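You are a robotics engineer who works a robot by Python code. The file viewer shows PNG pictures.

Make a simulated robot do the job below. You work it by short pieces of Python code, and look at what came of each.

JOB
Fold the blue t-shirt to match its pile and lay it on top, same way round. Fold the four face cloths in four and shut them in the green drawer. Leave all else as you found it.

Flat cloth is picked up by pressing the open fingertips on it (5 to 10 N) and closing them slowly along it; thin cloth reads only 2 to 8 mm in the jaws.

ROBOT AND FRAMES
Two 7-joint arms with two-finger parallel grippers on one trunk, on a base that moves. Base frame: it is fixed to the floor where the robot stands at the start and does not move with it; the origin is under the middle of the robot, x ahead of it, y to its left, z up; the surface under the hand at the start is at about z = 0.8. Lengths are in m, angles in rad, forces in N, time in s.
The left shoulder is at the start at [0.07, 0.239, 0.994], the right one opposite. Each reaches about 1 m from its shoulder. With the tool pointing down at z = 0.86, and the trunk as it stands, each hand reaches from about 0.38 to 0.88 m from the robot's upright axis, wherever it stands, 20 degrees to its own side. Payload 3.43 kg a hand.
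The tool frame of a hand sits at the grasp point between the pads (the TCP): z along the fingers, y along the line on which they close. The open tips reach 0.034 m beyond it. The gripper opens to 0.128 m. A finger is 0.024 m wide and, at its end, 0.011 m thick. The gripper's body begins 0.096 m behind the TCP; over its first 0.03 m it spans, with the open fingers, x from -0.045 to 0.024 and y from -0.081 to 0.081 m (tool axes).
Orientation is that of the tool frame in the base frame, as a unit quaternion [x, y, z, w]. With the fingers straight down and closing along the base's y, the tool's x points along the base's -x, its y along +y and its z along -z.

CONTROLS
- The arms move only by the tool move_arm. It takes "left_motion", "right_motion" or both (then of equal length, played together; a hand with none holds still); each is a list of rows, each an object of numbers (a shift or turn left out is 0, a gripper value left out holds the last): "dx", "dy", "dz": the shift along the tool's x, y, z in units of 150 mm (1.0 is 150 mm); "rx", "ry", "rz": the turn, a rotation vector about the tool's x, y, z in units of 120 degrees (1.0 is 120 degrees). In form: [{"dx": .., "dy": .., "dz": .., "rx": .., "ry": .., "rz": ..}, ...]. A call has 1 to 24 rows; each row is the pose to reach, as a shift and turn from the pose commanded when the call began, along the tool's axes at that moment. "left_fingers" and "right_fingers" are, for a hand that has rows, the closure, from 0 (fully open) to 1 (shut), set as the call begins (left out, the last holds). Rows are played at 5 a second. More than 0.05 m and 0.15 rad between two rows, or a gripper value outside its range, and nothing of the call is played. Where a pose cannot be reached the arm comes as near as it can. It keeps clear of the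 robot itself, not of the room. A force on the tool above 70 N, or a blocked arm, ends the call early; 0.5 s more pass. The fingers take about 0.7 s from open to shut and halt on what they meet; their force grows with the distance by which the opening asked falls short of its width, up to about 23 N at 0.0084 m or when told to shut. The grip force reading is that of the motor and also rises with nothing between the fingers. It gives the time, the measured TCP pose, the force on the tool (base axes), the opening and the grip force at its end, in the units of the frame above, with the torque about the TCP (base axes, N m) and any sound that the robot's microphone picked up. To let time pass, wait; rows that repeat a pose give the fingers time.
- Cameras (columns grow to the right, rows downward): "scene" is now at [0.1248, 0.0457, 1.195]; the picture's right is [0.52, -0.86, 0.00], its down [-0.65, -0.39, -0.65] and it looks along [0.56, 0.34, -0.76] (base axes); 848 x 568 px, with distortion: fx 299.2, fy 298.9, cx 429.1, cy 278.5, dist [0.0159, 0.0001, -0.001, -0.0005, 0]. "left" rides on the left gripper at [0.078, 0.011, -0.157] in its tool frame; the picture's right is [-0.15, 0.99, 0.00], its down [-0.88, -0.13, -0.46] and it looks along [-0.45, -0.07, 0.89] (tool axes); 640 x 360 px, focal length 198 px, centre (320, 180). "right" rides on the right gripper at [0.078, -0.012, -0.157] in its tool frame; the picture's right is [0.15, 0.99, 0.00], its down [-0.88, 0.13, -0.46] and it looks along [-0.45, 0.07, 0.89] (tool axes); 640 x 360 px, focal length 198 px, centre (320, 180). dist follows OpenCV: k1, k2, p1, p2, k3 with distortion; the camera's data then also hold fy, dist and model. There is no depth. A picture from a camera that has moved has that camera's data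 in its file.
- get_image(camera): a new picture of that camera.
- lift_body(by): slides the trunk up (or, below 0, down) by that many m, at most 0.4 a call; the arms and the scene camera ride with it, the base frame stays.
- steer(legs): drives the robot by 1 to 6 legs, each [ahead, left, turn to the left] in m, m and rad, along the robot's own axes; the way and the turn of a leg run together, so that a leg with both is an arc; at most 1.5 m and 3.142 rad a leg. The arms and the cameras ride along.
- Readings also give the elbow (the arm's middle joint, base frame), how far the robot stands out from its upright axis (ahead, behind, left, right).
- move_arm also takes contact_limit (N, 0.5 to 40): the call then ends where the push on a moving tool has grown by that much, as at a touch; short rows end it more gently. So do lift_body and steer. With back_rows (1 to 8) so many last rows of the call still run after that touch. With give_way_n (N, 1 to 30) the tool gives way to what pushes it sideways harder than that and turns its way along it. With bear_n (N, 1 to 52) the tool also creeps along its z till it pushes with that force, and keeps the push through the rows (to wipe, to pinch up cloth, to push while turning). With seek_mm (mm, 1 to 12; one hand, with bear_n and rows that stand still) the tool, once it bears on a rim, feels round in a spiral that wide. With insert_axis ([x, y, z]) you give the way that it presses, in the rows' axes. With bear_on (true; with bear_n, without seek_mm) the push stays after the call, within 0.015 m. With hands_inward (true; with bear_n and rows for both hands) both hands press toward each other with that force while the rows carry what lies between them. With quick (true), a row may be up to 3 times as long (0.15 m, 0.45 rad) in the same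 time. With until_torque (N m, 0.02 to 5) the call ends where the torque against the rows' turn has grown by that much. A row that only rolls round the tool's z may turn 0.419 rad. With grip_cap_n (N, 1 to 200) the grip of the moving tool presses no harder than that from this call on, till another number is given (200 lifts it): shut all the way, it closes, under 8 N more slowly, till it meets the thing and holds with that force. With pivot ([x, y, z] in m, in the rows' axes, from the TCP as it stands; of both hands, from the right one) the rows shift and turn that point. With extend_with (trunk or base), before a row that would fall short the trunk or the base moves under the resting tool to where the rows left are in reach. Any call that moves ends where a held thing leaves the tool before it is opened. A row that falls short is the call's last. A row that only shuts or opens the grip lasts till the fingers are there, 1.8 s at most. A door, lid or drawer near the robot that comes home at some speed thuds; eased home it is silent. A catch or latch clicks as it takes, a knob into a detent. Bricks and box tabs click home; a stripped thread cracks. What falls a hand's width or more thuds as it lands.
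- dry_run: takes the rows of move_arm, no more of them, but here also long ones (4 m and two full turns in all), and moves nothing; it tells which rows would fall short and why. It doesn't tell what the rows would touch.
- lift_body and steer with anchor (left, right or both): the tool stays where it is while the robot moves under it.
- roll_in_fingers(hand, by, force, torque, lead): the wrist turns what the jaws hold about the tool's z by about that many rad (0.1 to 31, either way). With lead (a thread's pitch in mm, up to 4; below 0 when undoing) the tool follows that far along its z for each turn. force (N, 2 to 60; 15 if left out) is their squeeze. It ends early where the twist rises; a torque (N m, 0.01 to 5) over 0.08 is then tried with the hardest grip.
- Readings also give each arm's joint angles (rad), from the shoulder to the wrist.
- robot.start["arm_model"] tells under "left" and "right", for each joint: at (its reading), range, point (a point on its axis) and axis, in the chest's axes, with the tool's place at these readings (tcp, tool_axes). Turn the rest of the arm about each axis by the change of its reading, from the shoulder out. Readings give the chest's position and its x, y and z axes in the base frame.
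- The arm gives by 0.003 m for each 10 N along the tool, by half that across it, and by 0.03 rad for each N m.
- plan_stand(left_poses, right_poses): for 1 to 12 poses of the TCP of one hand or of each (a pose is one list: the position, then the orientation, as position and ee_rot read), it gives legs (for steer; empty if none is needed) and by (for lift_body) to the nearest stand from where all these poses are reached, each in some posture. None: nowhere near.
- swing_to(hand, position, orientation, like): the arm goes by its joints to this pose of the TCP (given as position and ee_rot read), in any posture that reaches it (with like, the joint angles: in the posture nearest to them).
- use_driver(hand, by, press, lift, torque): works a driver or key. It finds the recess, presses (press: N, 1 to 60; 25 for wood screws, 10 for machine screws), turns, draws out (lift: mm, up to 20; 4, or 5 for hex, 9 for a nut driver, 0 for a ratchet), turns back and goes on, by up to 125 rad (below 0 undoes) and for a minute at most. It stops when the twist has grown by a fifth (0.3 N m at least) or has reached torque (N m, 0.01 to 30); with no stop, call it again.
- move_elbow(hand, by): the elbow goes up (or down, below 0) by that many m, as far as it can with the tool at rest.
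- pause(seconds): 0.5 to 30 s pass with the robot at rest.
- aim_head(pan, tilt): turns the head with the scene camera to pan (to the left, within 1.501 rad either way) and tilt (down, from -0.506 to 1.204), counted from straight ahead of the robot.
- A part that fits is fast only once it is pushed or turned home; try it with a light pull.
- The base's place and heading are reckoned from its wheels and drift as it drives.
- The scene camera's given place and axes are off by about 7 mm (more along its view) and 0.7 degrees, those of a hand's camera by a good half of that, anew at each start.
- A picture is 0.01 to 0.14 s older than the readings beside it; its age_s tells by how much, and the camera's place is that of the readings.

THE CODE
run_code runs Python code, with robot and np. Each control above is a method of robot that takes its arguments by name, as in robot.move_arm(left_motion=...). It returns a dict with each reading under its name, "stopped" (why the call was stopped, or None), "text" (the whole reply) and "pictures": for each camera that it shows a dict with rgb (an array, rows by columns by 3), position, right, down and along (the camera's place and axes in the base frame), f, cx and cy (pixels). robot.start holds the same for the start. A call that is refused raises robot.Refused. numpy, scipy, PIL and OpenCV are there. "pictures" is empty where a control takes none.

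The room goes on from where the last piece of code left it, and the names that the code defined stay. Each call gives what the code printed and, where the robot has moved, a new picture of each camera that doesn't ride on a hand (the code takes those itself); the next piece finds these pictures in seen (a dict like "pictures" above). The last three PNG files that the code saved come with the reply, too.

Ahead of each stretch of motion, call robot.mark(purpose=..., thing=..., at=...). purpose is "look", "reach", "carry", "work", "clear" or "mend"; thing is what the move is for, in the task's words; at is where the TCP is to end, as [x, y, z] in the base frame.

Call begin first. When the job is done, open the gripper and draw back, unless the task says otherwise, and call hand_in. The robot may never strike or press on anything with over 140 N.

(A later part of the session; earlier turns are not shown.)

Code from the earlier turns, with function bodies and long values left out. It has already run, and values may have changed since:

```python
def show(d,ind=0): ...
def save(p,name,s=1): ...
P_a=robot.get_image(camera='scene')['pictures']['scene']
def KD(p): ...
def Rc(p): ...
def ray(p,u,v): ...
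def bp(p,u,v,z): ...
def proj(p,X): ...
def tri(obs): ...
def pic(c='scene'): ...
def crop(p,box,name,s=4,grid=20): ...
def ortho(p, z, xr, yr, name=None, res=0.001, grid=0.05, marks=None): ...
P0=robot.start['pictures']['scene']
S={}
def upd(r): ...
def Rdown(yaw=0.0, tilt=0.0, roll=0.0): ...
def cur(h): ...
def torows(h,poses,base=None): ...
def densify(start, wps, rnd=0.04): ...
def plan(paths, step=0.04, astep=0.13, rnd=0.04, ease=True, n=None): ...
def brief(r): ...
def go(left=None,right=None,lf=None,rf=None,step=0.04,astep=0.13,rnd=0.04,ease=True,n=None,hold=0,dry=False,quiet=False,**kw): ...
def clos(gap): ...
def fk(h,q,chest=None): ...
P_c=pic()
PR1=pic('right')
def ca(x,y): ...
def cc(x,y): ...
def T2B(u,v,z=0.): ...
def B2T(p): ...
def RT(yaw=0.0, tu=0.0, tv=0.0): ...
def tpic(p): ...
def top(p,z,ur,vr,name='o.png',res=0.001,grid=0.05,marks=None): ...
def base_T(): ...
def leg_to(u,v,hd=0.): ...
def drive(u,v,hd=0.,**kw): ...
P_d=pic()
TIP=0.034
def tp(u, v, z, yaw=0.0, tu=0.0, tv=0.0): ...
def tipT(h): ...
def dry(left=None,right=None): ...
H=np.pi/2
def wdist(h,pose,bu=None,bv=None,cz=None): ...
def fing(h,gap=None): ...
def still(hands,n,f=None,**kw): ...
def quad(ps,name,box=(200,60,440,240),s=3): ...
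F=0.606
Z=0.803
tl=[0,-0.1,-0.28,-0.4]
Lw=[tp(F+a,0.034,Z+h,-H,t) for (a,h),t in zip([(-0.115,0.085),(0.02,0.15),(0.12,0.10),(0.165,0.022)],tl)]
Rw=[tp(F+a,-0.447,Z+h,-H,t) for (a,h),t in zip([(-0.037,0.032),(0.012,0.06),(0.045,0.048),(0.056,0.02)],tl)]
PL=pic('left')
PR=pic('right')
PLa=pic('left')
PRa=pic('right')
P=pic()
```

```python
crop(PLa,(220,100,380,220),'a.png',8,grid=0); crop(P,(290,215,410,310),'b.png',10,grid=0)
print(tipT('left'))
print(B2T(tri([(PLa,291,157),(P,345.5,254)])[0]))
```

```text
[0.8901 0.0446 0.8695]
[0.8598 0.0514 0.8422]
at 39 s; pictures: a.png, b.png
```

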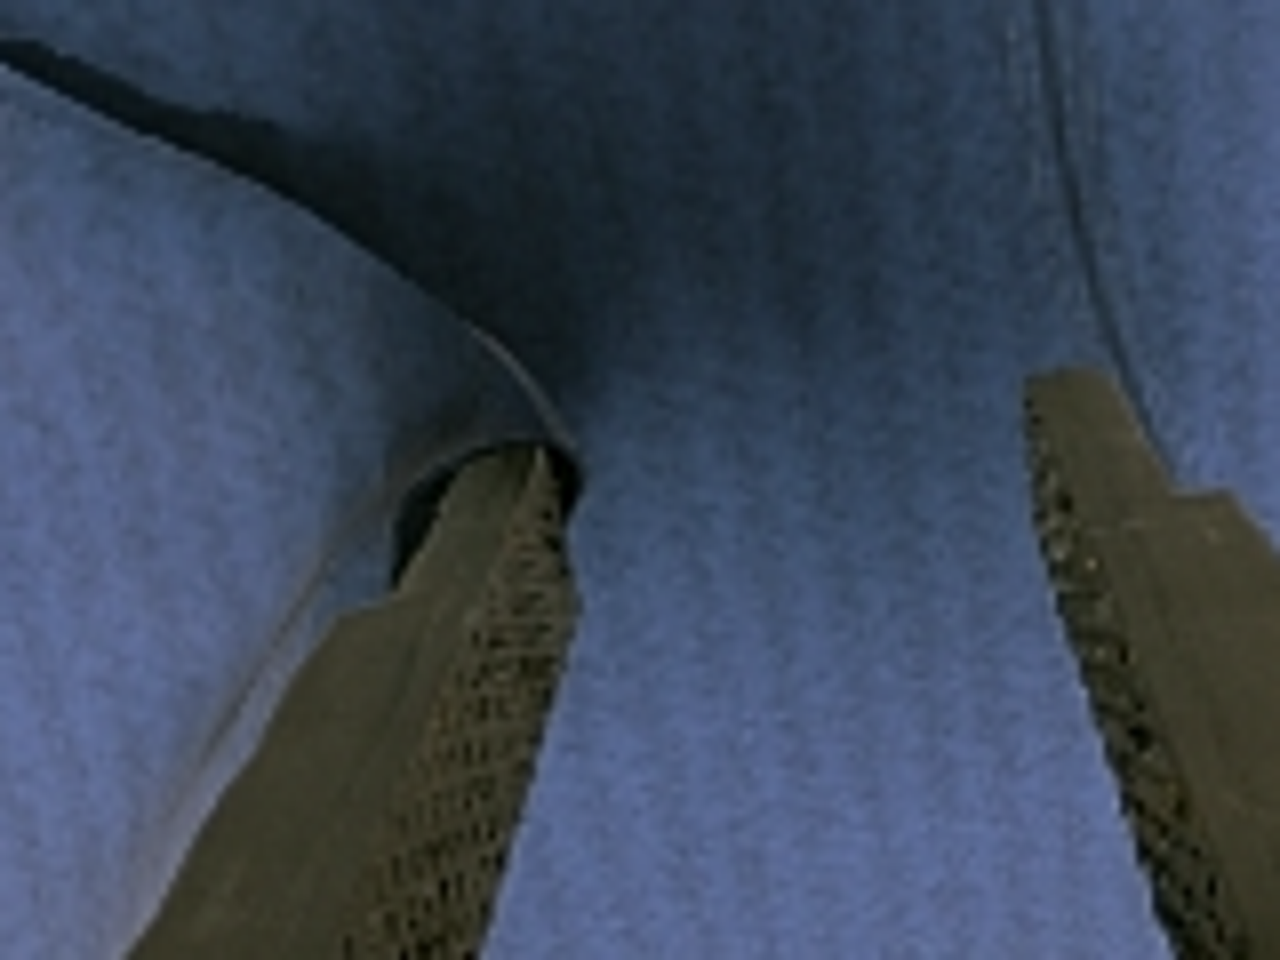

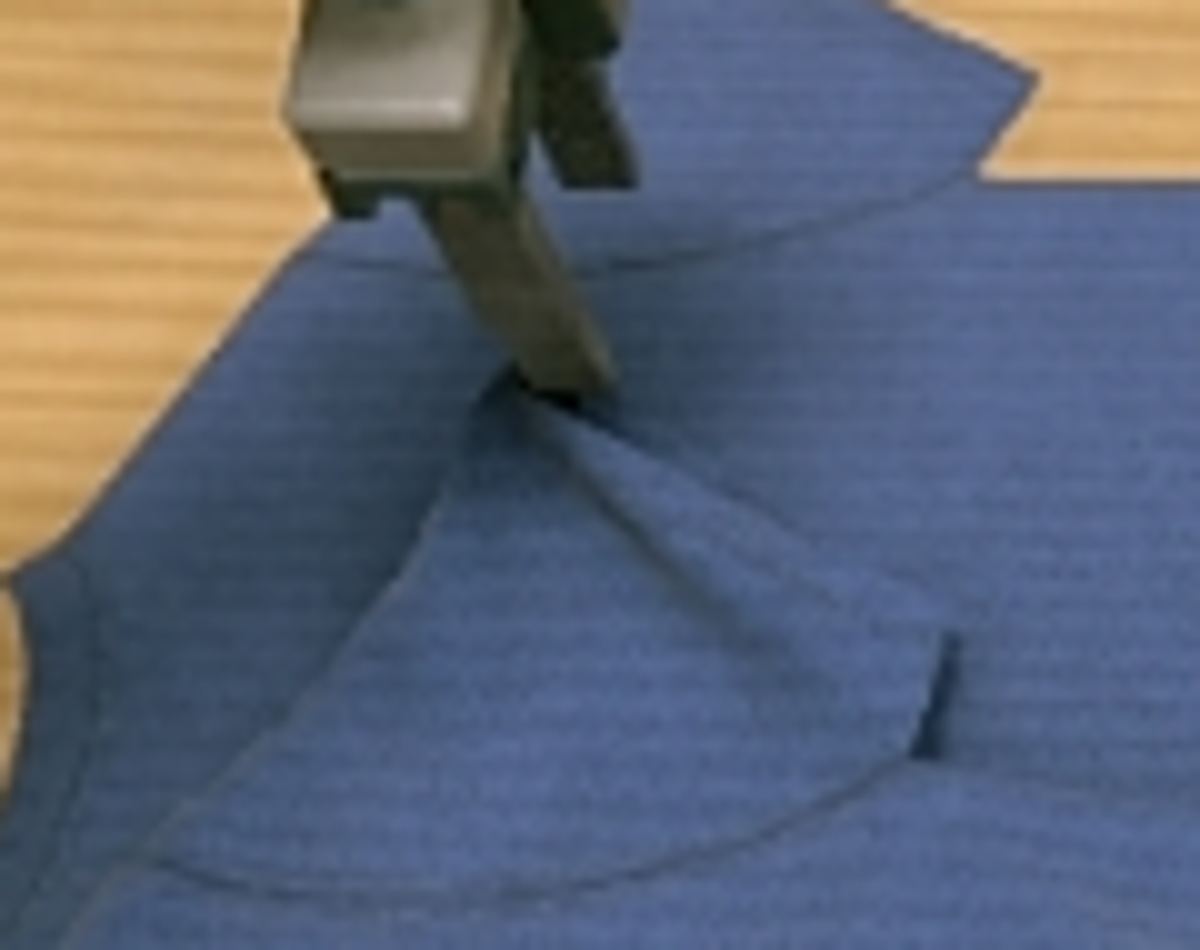

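```python
robot.mark(purpose="mend", thing="blue t-shirt, lay the near sleeve again", at=list(T2B(0.83,0.045,0.85)))
r=go(left=[tp(0.858,0.047,0.858,-H,0.2)],n=2,lf=1,grip_cap_n=200)
PLa=pic('left'); crop(PLa,(220,80,400,220),'a.png',6,grid=0)
```

```text
t=39.9 | l [ 0.8518 -0.0385  0.8912] F[ 1.3 -0.9  0.5] gap 0.0018 gf 23.5 | r [ 0.7518 -0.5246  0.9138] F[-0.8  0.2 -0.2] gap 0.0597 gf 0.0 
   > left joints allow a turn about the tool's z of: [2.269, -3.665]
at 40 s; pictures: scene, a.png
```

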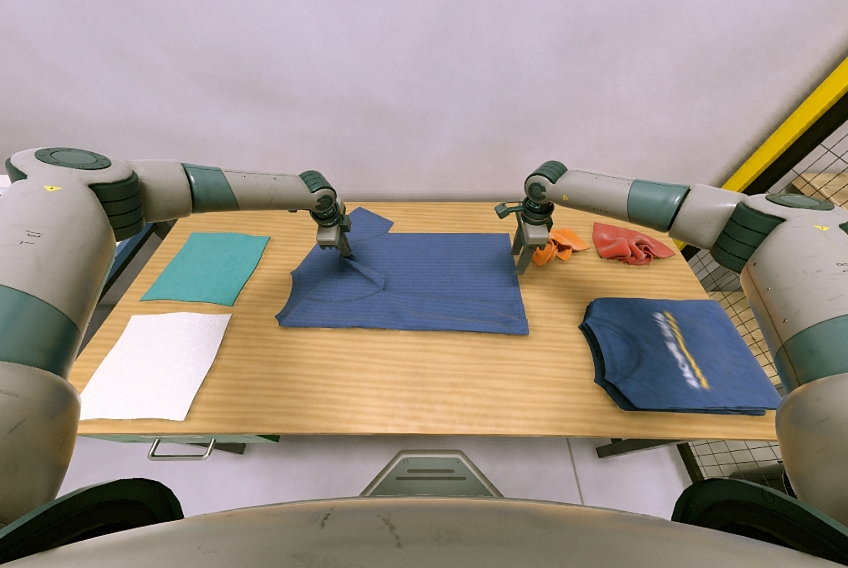

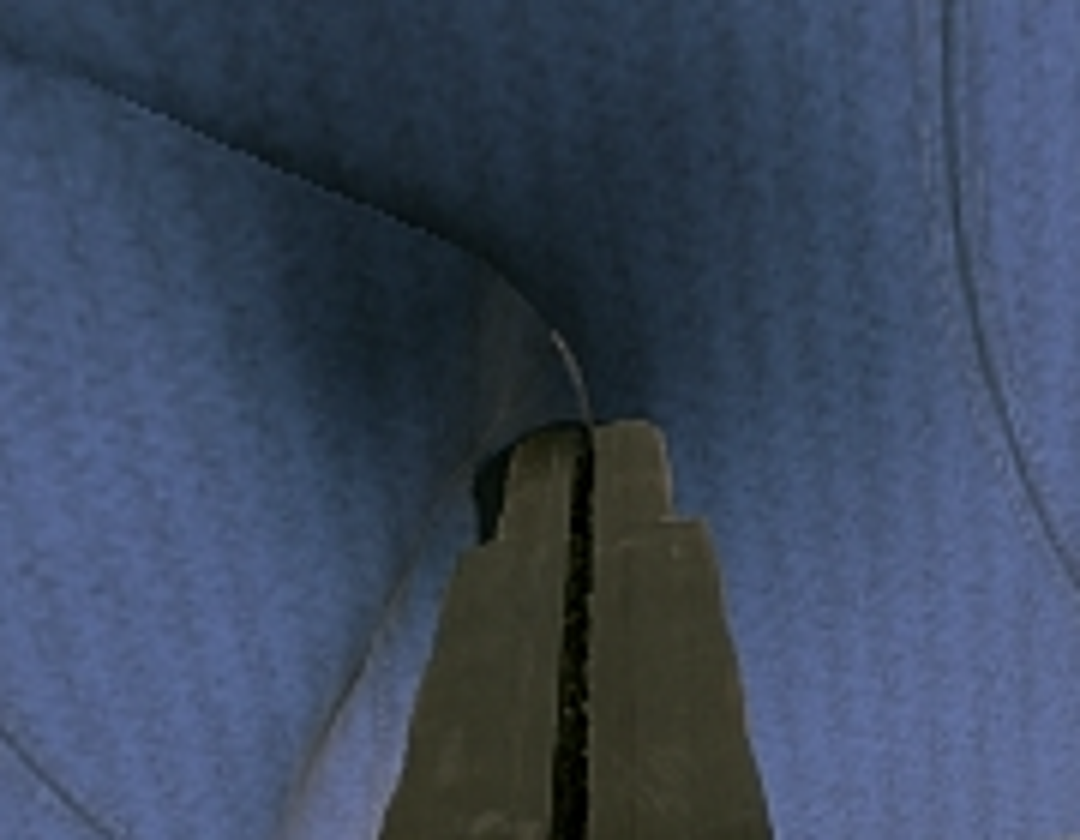

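```python
r=go(left=[tp(0.79,0.05,0.945,-H,0.1),tp(0.70,0.052,1.0,-H,0.0),tp(0.655,0.052,0.99,-H,0.0)],step=0.025,rnd=0.04)
PLa=pic('left'); save(PLa,'a.png',2)
P=pic(); top(P,0.808,(0.5,1.15),(-0.55,0.3),'o.png',res=0.0007)
```

```text
t=43.0 | l [ 0.6573 -0.0135  1.024 ] F[0.8 0.1 0.3] gap 0.0018 gf 23.0 | r [ 0.7519 -0.5244  0.9139] F[-0.3 -0.3 -0.2] gap 0.0597 gf 0.1 
   > left joints allow a turn about the tool's z of: [2.618, -3.316]
at 43 s; pictures: scene, a.png, o.png
```

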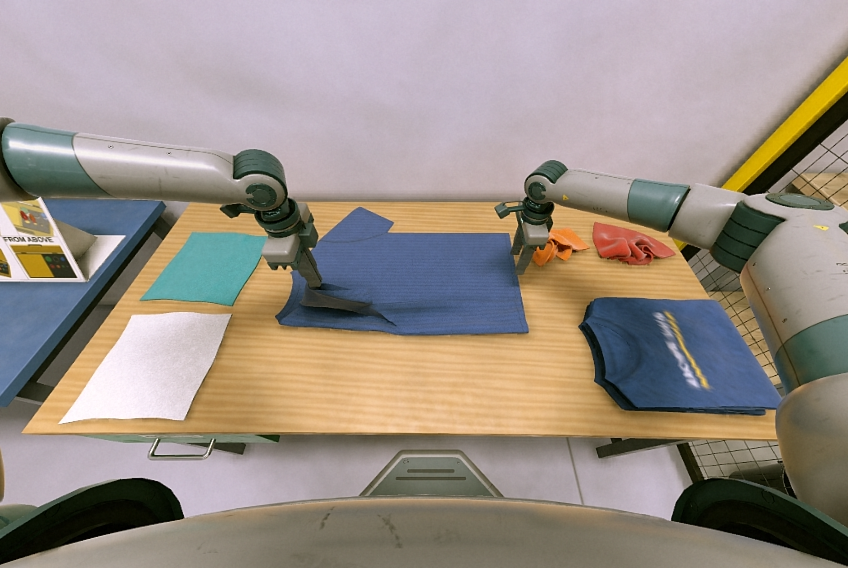

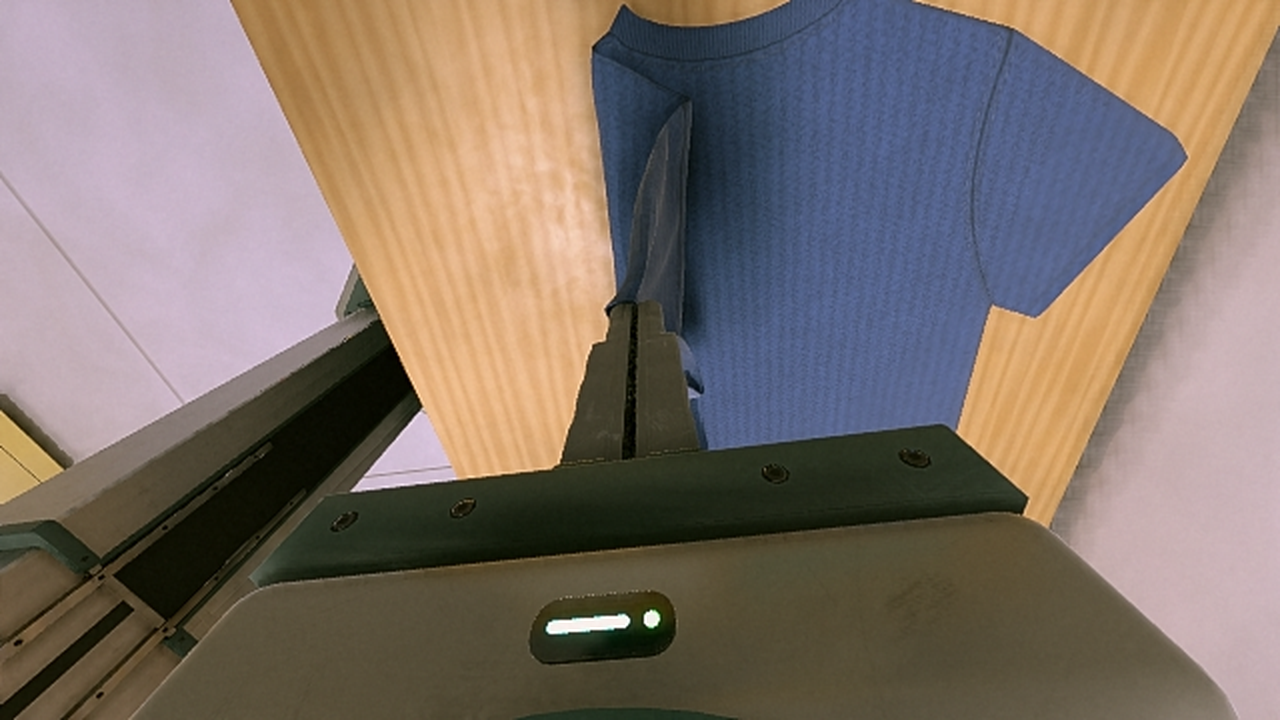

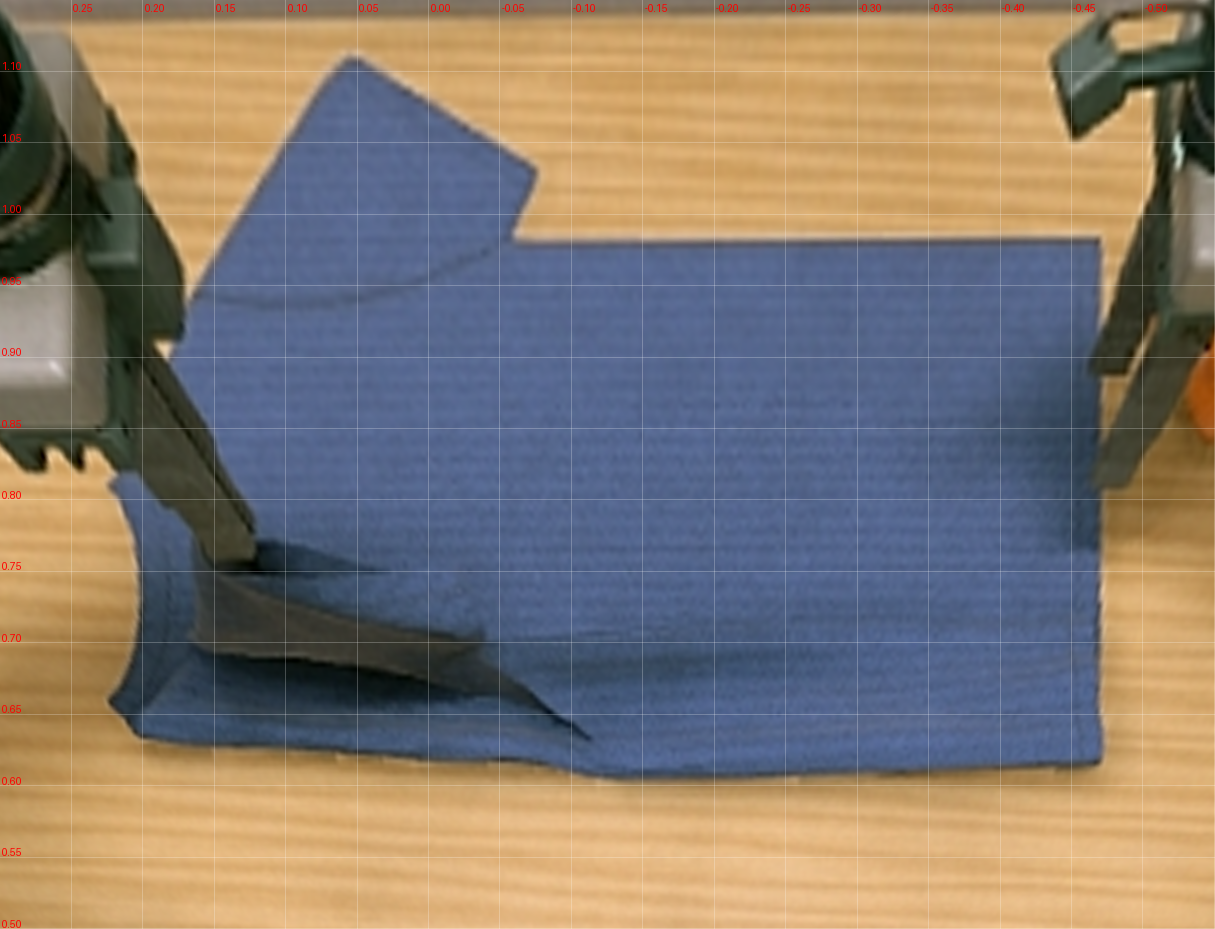

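```python
r=go(left=[tp(0.565,0.025,1.012,-H,0.0)],step=0.02)
PLa=pic('left'); save(PLa,'a.png',2)
P=pic(); top(P,0.808,(0.5,1.15),(-0.55,0.3),'o.png',res=0.0007)
```

```text
t=45.0 | l [ 0.5645 -0.0316  1.0456] F[-0.2  0.2 -0.6] gap 0.0018 gf 22.7 | r [ 0.7518 -0.5244  0.9139] F[-0.4 -0.4 -0.3] gap 0.0597 gf 0.1 
   > left joints allow a turn about the tool's z of: [2.967, -3.142]
at 46 s; pictures: scene, a.png, o.png
```

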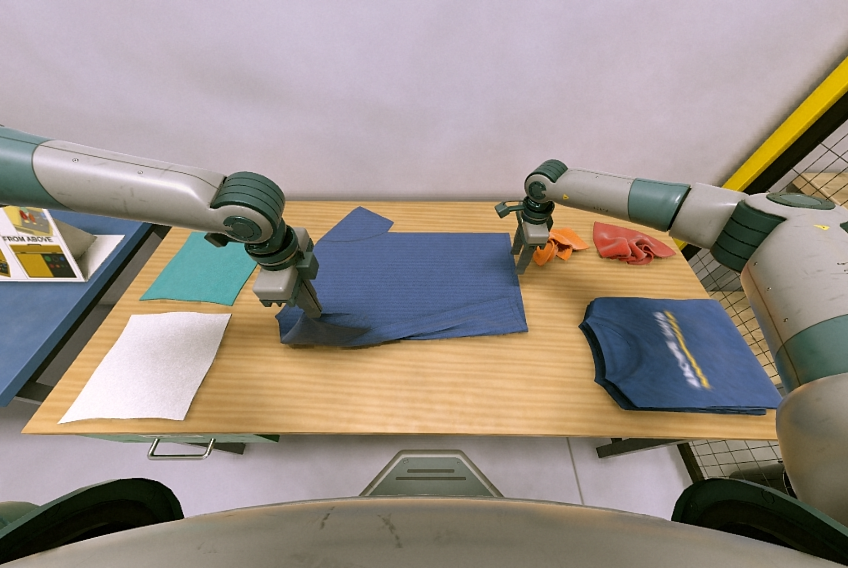

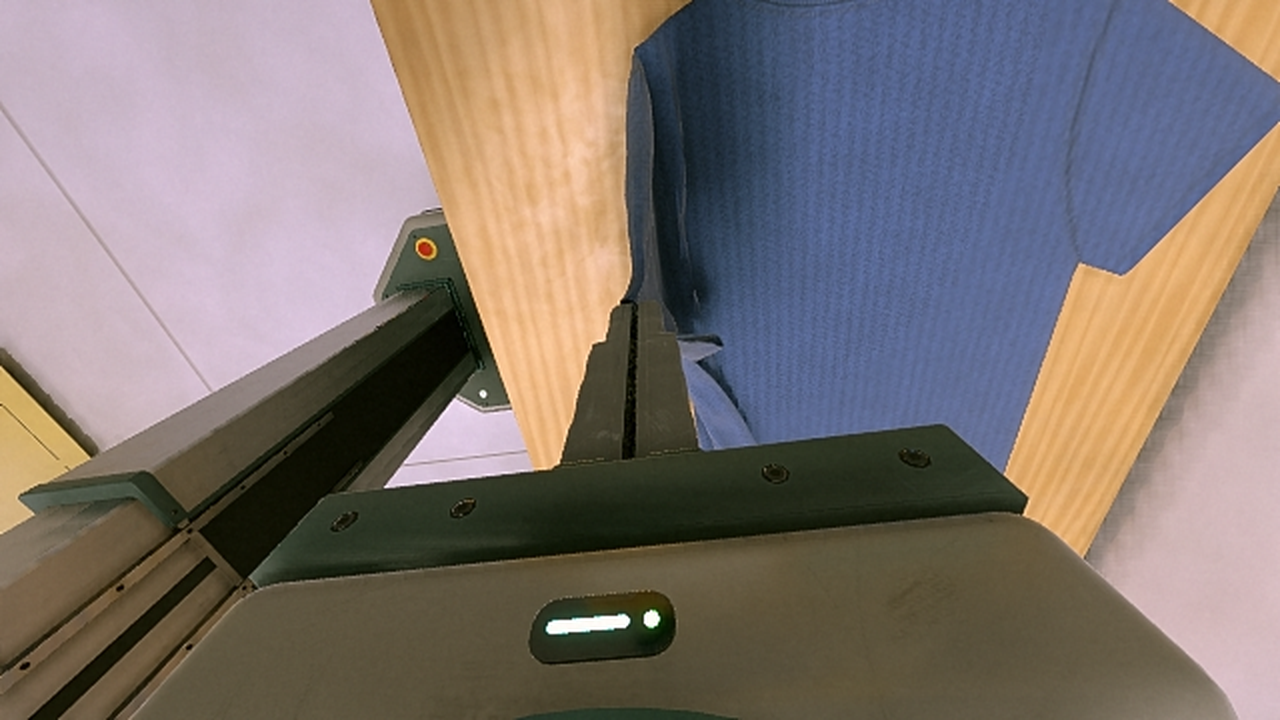

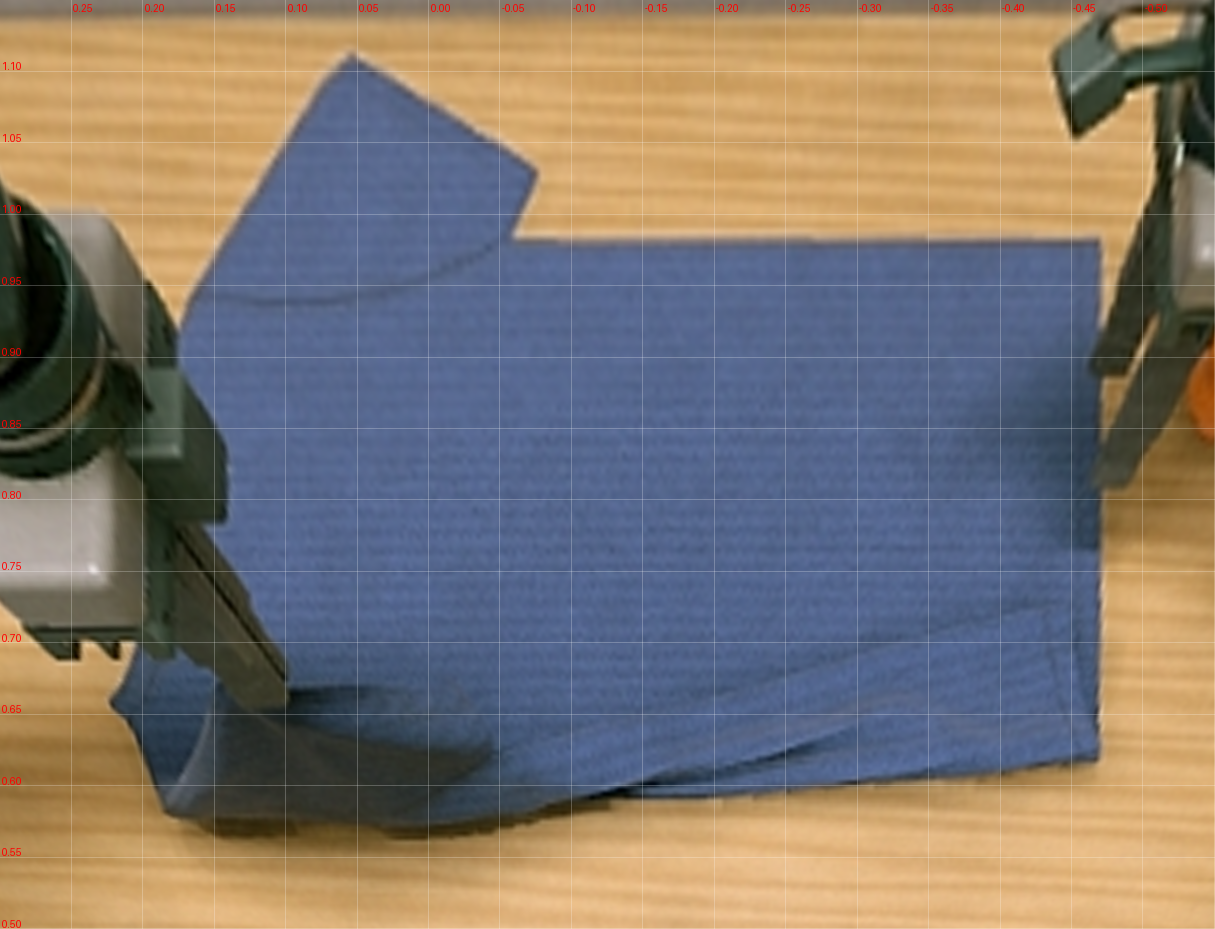

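```python
r=go(left=[tp(0.65,0.05,0.99,-H,-0.05),tp(0.755,0.052,0.91,-H,-0.2),tp(0.822,0.052,0.828,-H,-0.3)],step=0.025)
PLa=pic('left'); save(PLa,'a.png',2)
P=pic(); top(P,0.808,(0.5,1.15),(-0.55,0.3),'o.png',res=0.0007)
```

```text
t=50.5 | l [ 0.8333 -0.0337  0.8614] F[-0.2  0.1  0.5] gap 0.0018 gf 23.4 | r [ 0.7517 -0.5249  0.9139] F[-0.3 -0.3 -0.1] gap 0.0597 gf 0.1 
   > left joints allow a turn about the tool's z of: [1.745, -4.363]
at 50 s; pictures: scene, a.png, o.png
```

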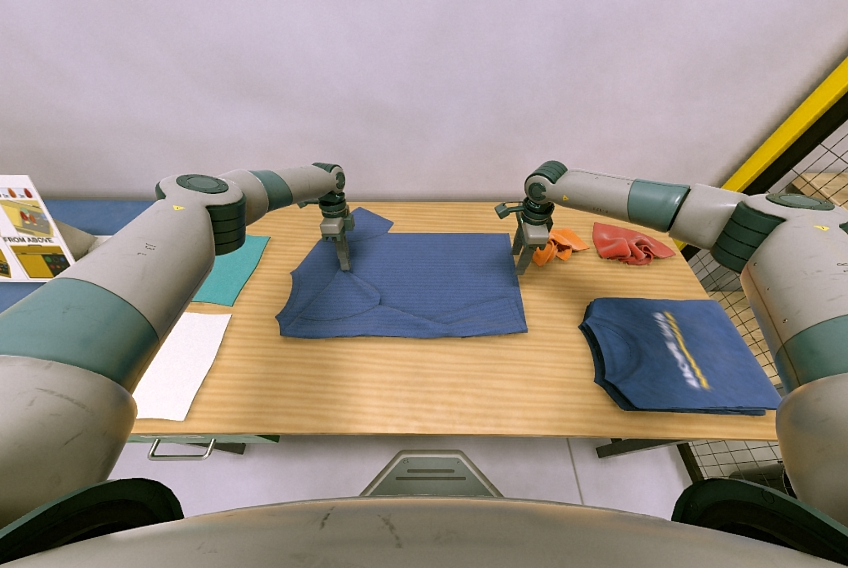

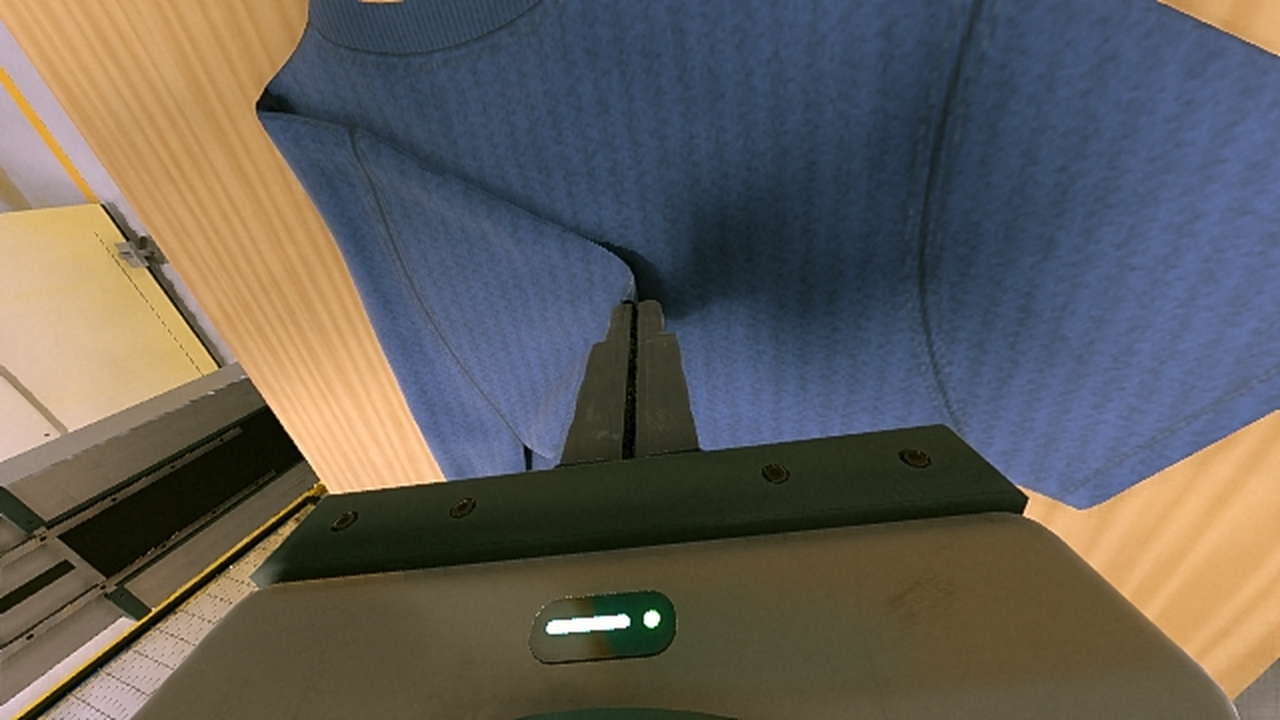

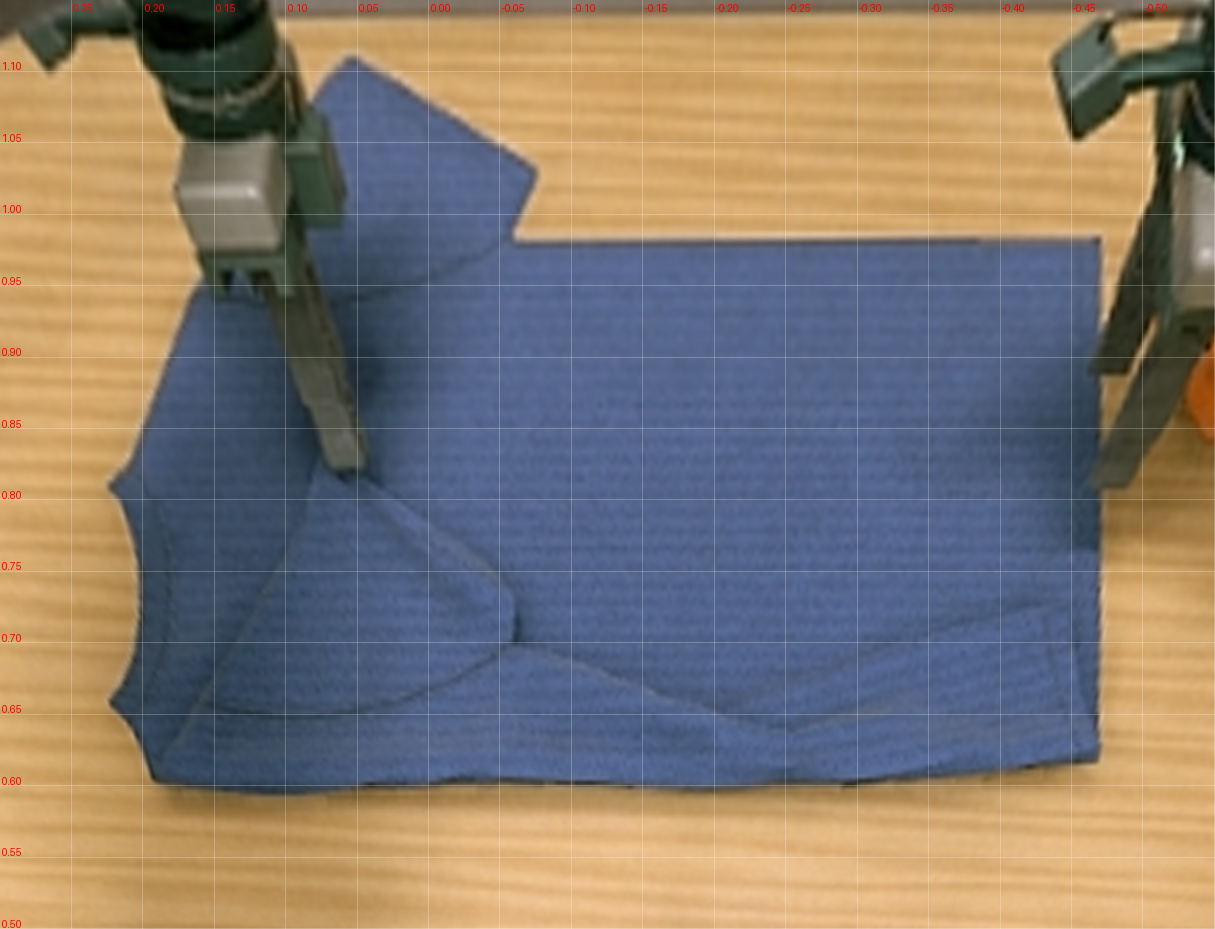

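```python
r=go(left=[tp(0.832,0.066,0.824,-H,-0.3)],n=2)
robot.mark(purpose="clear", thing="blue t-shirt, near sleeve", at=list(T2B(0.83,0.066,0.92)))
r=go(left=[tp(0.830,0.064,0.83,-H,-0.3),tp(0.835,0.064,0.88,-H,-0.2)],step=0.015,lf=clos(0.045))
PLa=pic('left'); save(PLa,'a.png',2)
P=pic(); top(P,0.806,(0.5,1.15),(-0.55,0.3),'o.png',res=0.0007)
# the wall
for uv in[(600,135),(560,250)]: pass
```

```text
t=52.1 | l [ 0.8437 -0.0177  0.8571] F[-0.6 -0.4  0. ] gap 0.0018 gf 22.9 | r [ 0.7517 -0.5248  0.9139] F[-0.1 -0.3 -0.4] gap 0.0597 gf 0.0 
   > left joints allow a turn about the tool's z of: [1.571, -4.363]
t=54.4 | l [ 0.8445 -0.02    0.9136] F[ 0.  -0.2 -0.8] gap 0.0447 gf 0.0 | r [ 0.7518 -0.5247  0.9139] F[-0.3 -0.2 -0.3] gap 0.0597 gf 0.1 
   > left joints allow a turn about the tool's z of: [1.745, -4.189]
at 54 s; pictures: scene, a.png, o.png
```

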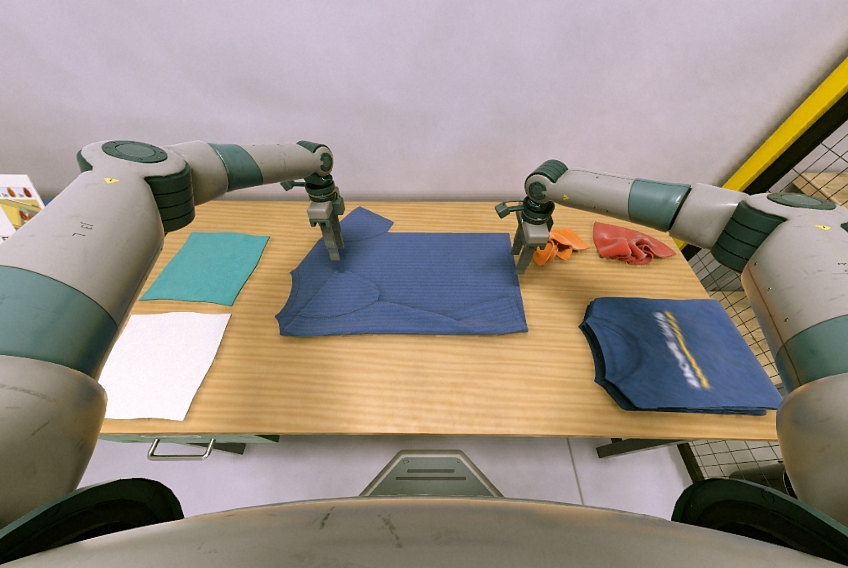

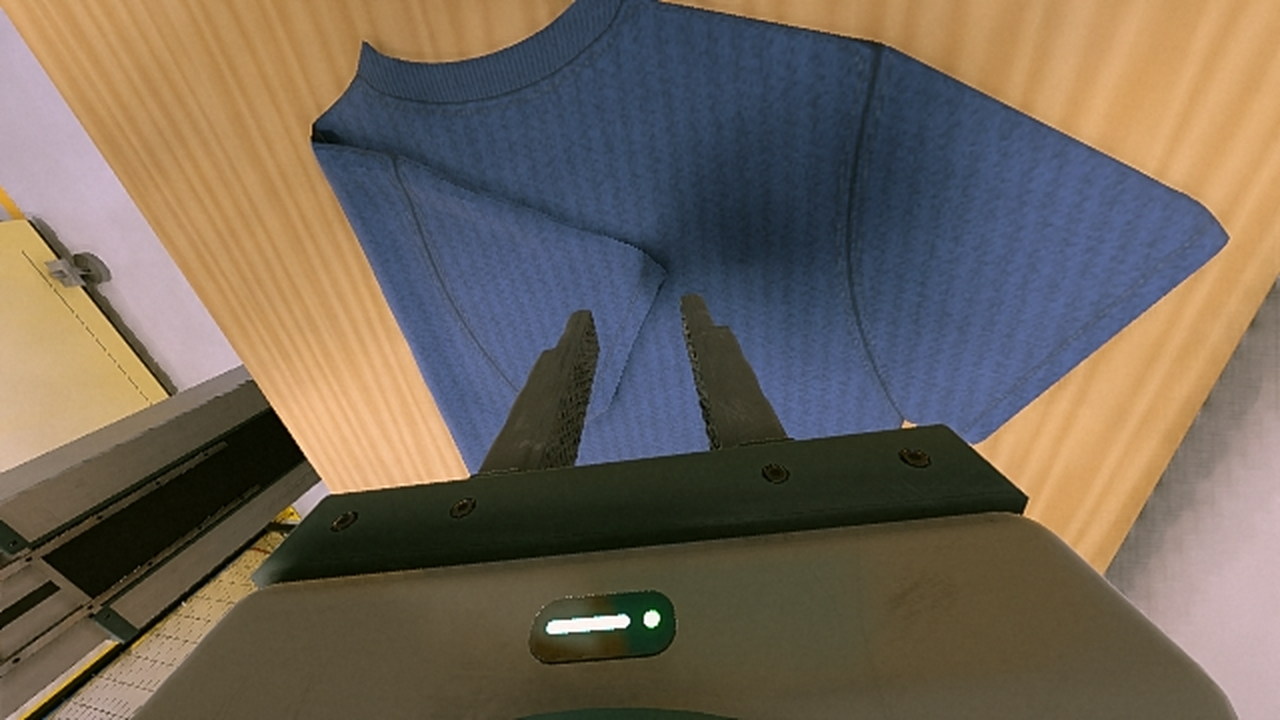

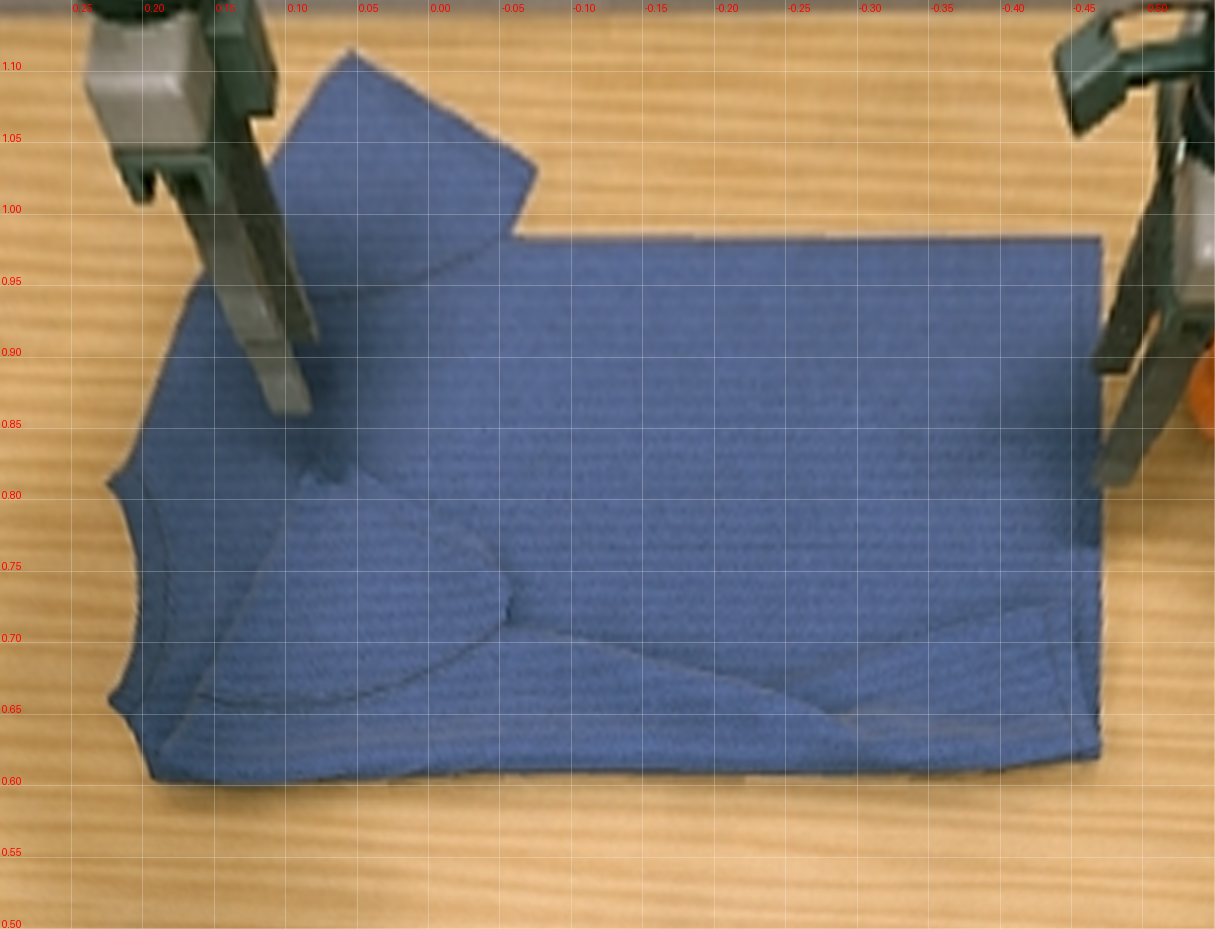

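```python
crop(P0,(40,120,300,280),'a.png',5)
for uv in[(100,222),(150,202),(220,177)]: print(B2T(bp(P0,*uv,0)))
P_e=P
# yellow post edge: two views
crop(P_d,(640,40,848,280),'b.png',4)
```

```text
[0.0912 2.5543 0.    ]
[ 0.3627  2.5429 -0.    ]
[0.8012 2.48   0.    ]
at 54 s; pictures: a.png, b.png
```

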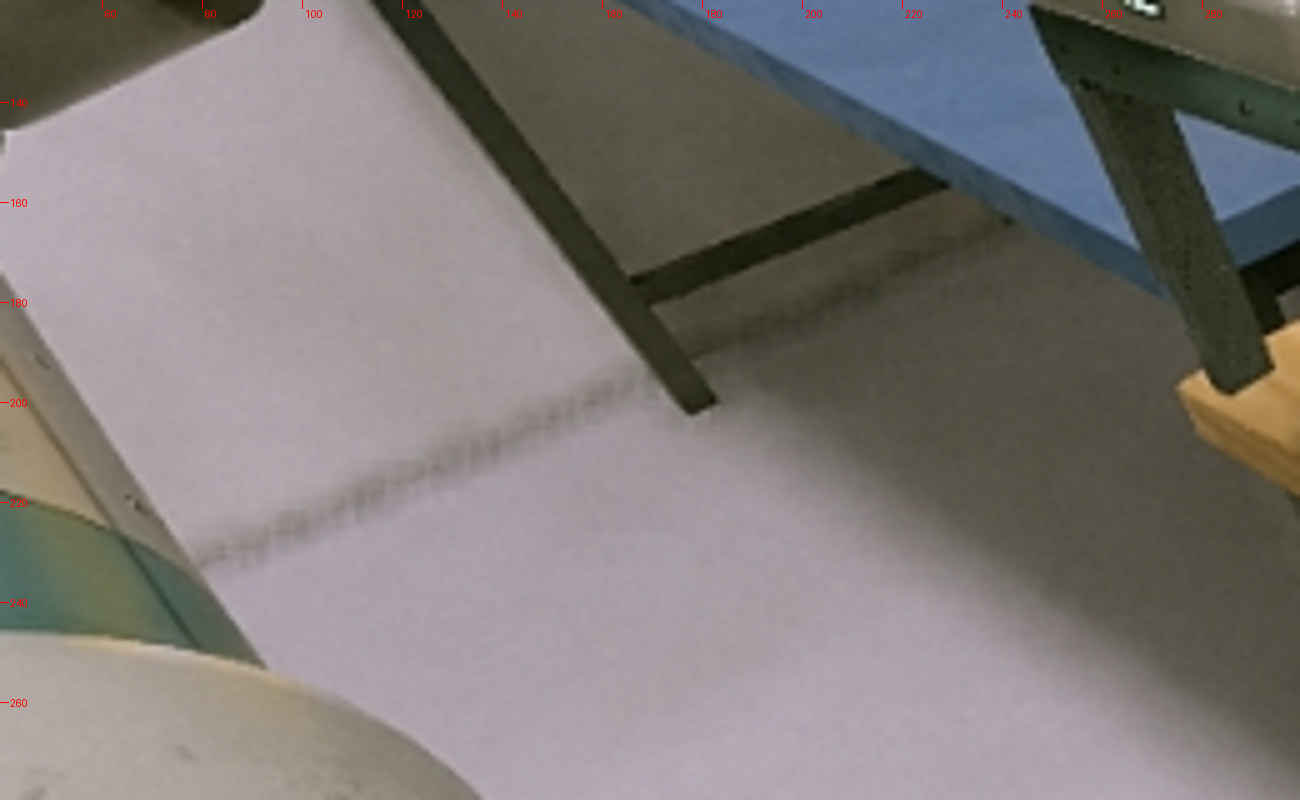

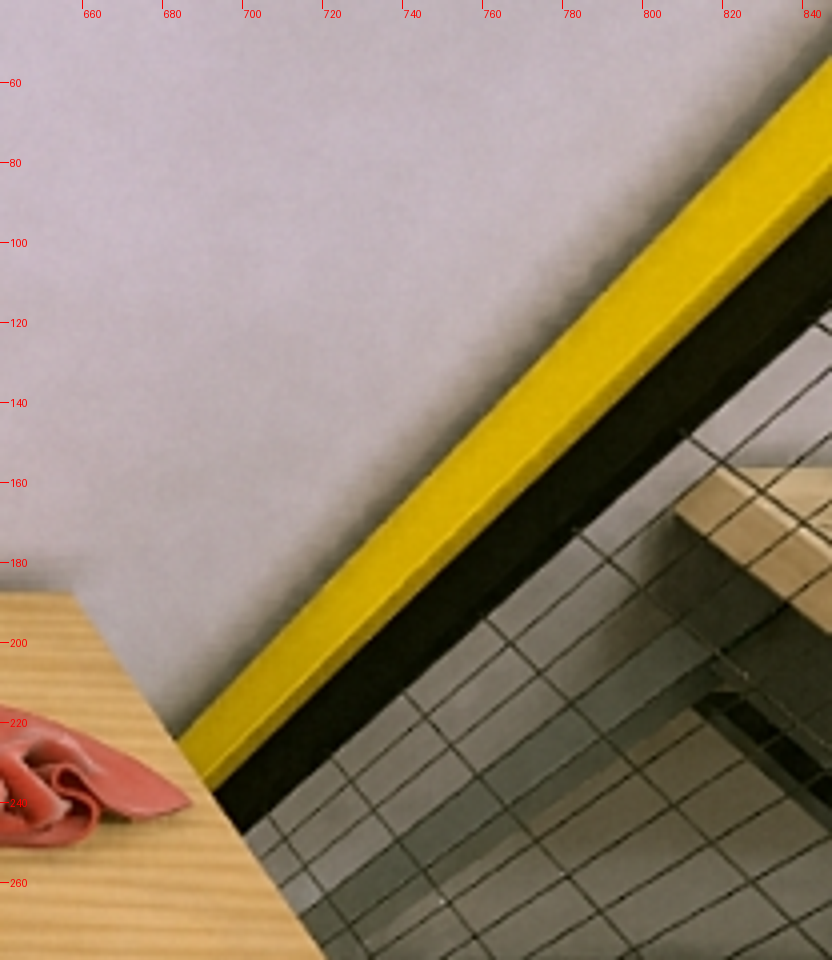

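```python
X,e=tri([(P_d,818.5,156),(P_c,612,162),(P_a,640,92.5)]); print('bench corner',B2T(X),e)
def az(p,u,v):
    o,d=ray(p,u,v); return o[:2],d[:2]/np.linalg.norm(d[:2])
def isect(a,b):
    t=np.linalg.solve(np.array([a[1],-b[1]]).T,b[0]-a[0]); return a[0]+t[0]*a[1]
print('post',B2T(list(isect(az(P_d,684,224.5),az(P_c,561.5,217)))+[0]))
print('blue table back corner',B2T(tri([(P_d,150,187),(P_c,48,311),(P0,437,91)])[0]))
print('yellow post floor',B2T(bp(PR1,165,64,0)),B2T(bp(PR1,188,91,0)),B2T(bp(PR1,150,88,0)))
print('bin',B2T(tri([(P_a,785,335),(P_c,722,372)])[0]))
```

```text
bench corner [ 1.1908 -1.4892  0.8889] [0.0049, 0.0075, 0.004]
post [ 0.945  -0.9879  0.    ]
blue table back corner [1.1438 0.7925 0.7971]
yellow post floor [-0.2677 -1.2002  0.    ] [-0.1213 -1.1991  0.    ] [-0.2362 -1.3578  0.    ]
bin [ 0.2572 -1.4583  0.3139]
at 54 s; pictures: none, as the robot has not moved
```

```python
robot.mark(purpose="reach", thing="blue t-shirt, far sleeve and hem corner", at=list(T2B(1.07,0.03,0.87)))
drive(0.285,-0.21)
YL=-H-0.56
Lp=lambda u,v,z: tp(u,v,z,YL,0.08,0.127)
Lw=[Lp(1.068,0.03,0.835)]; Rw=[tp(0.957,-0.447,0.835,-H)]
dry(left=Lw+[Lp(1.068,0.03,0.80),tp(0.87,0.03,0.96,-H,0.4),tp(0.72,0.03,0.83,-H+0.56,0.6,0.37)],right=Rw+[tp(0.957,-0.447,0.80,-H),tp(0.87,-0.447,0.87,-H,0.4),tp(0.82,-0.447,0.83,-H,0.7)])
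```

```text
t=57.0 | l [ 1.0015 -0.0448  0.9134] F[-0.3  0.   0.4] gap 0.0447 gf 0.0 | r [ 0.9044 -0.5484  0.9139] F[-0.3 -0.2 -0.6] gap 0.0597 gf 0.1 
base [ 0.2893 -0.2125 -0.001 ]
right hand would fall short: row 4 (row 4: joint 5 at its end (1 is at the shoulder); short by 0.027 m and 0.105 rad; another posture of the arm reaches the last pose; with extend_with the robot looks for a place from which the rows are in reach)
at 57 s; pictures: scene
```

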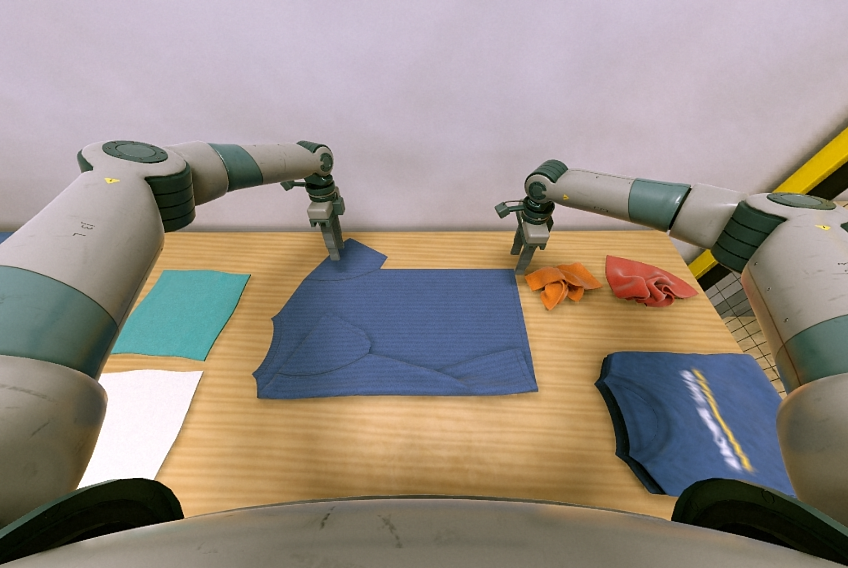

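```python
P=pic(); top(P,0.804,(0.55,1.18),(-0.55,0.3),'o.png',res=0.0007)
r=go(left=Lw,right=Rw,lf=clos(0.042),rf=clos(0.045),step=0.03)
PL=pic('left');PR=pic('right')
def landing(h):
    p,R=cur(h); g=S[h+'_finger_gap']
    return [B2T(p+R.apply([x,s*(g/2+t),TIP])) for s in(-1,1) for x in(-.012,.012) for t in(0,0.011)]
top(PL,0.804,(0.95,1.18),(-0.1,0.15),'a.png',res=0.0004,grid=0.02,marks=landing('left'))
top(PR,0.804,(0.85,1.08),(-0.55,-0.3),'b.png',res=0.0004,grid=0.02,marks=landing('right'))
```

```text
t=58.8 | l [ 1.062  -0.0812  0.8688] F[ 0.   0.7 -0.4] gap 0.0417 gf 0.1 | r [ 0.9072 -0.5406  0.869 ] F[-0.5 -0.3 -0.1] gap 0.0447 gf 0.0 
   > left joints allow a turn about the tool's z of: [1.396, -4.538]
   > right joints allow a turn about the tool's z of: [3.84, -2.269]
at 59 s; pictures: scene, o.png, a.png, b.png
```

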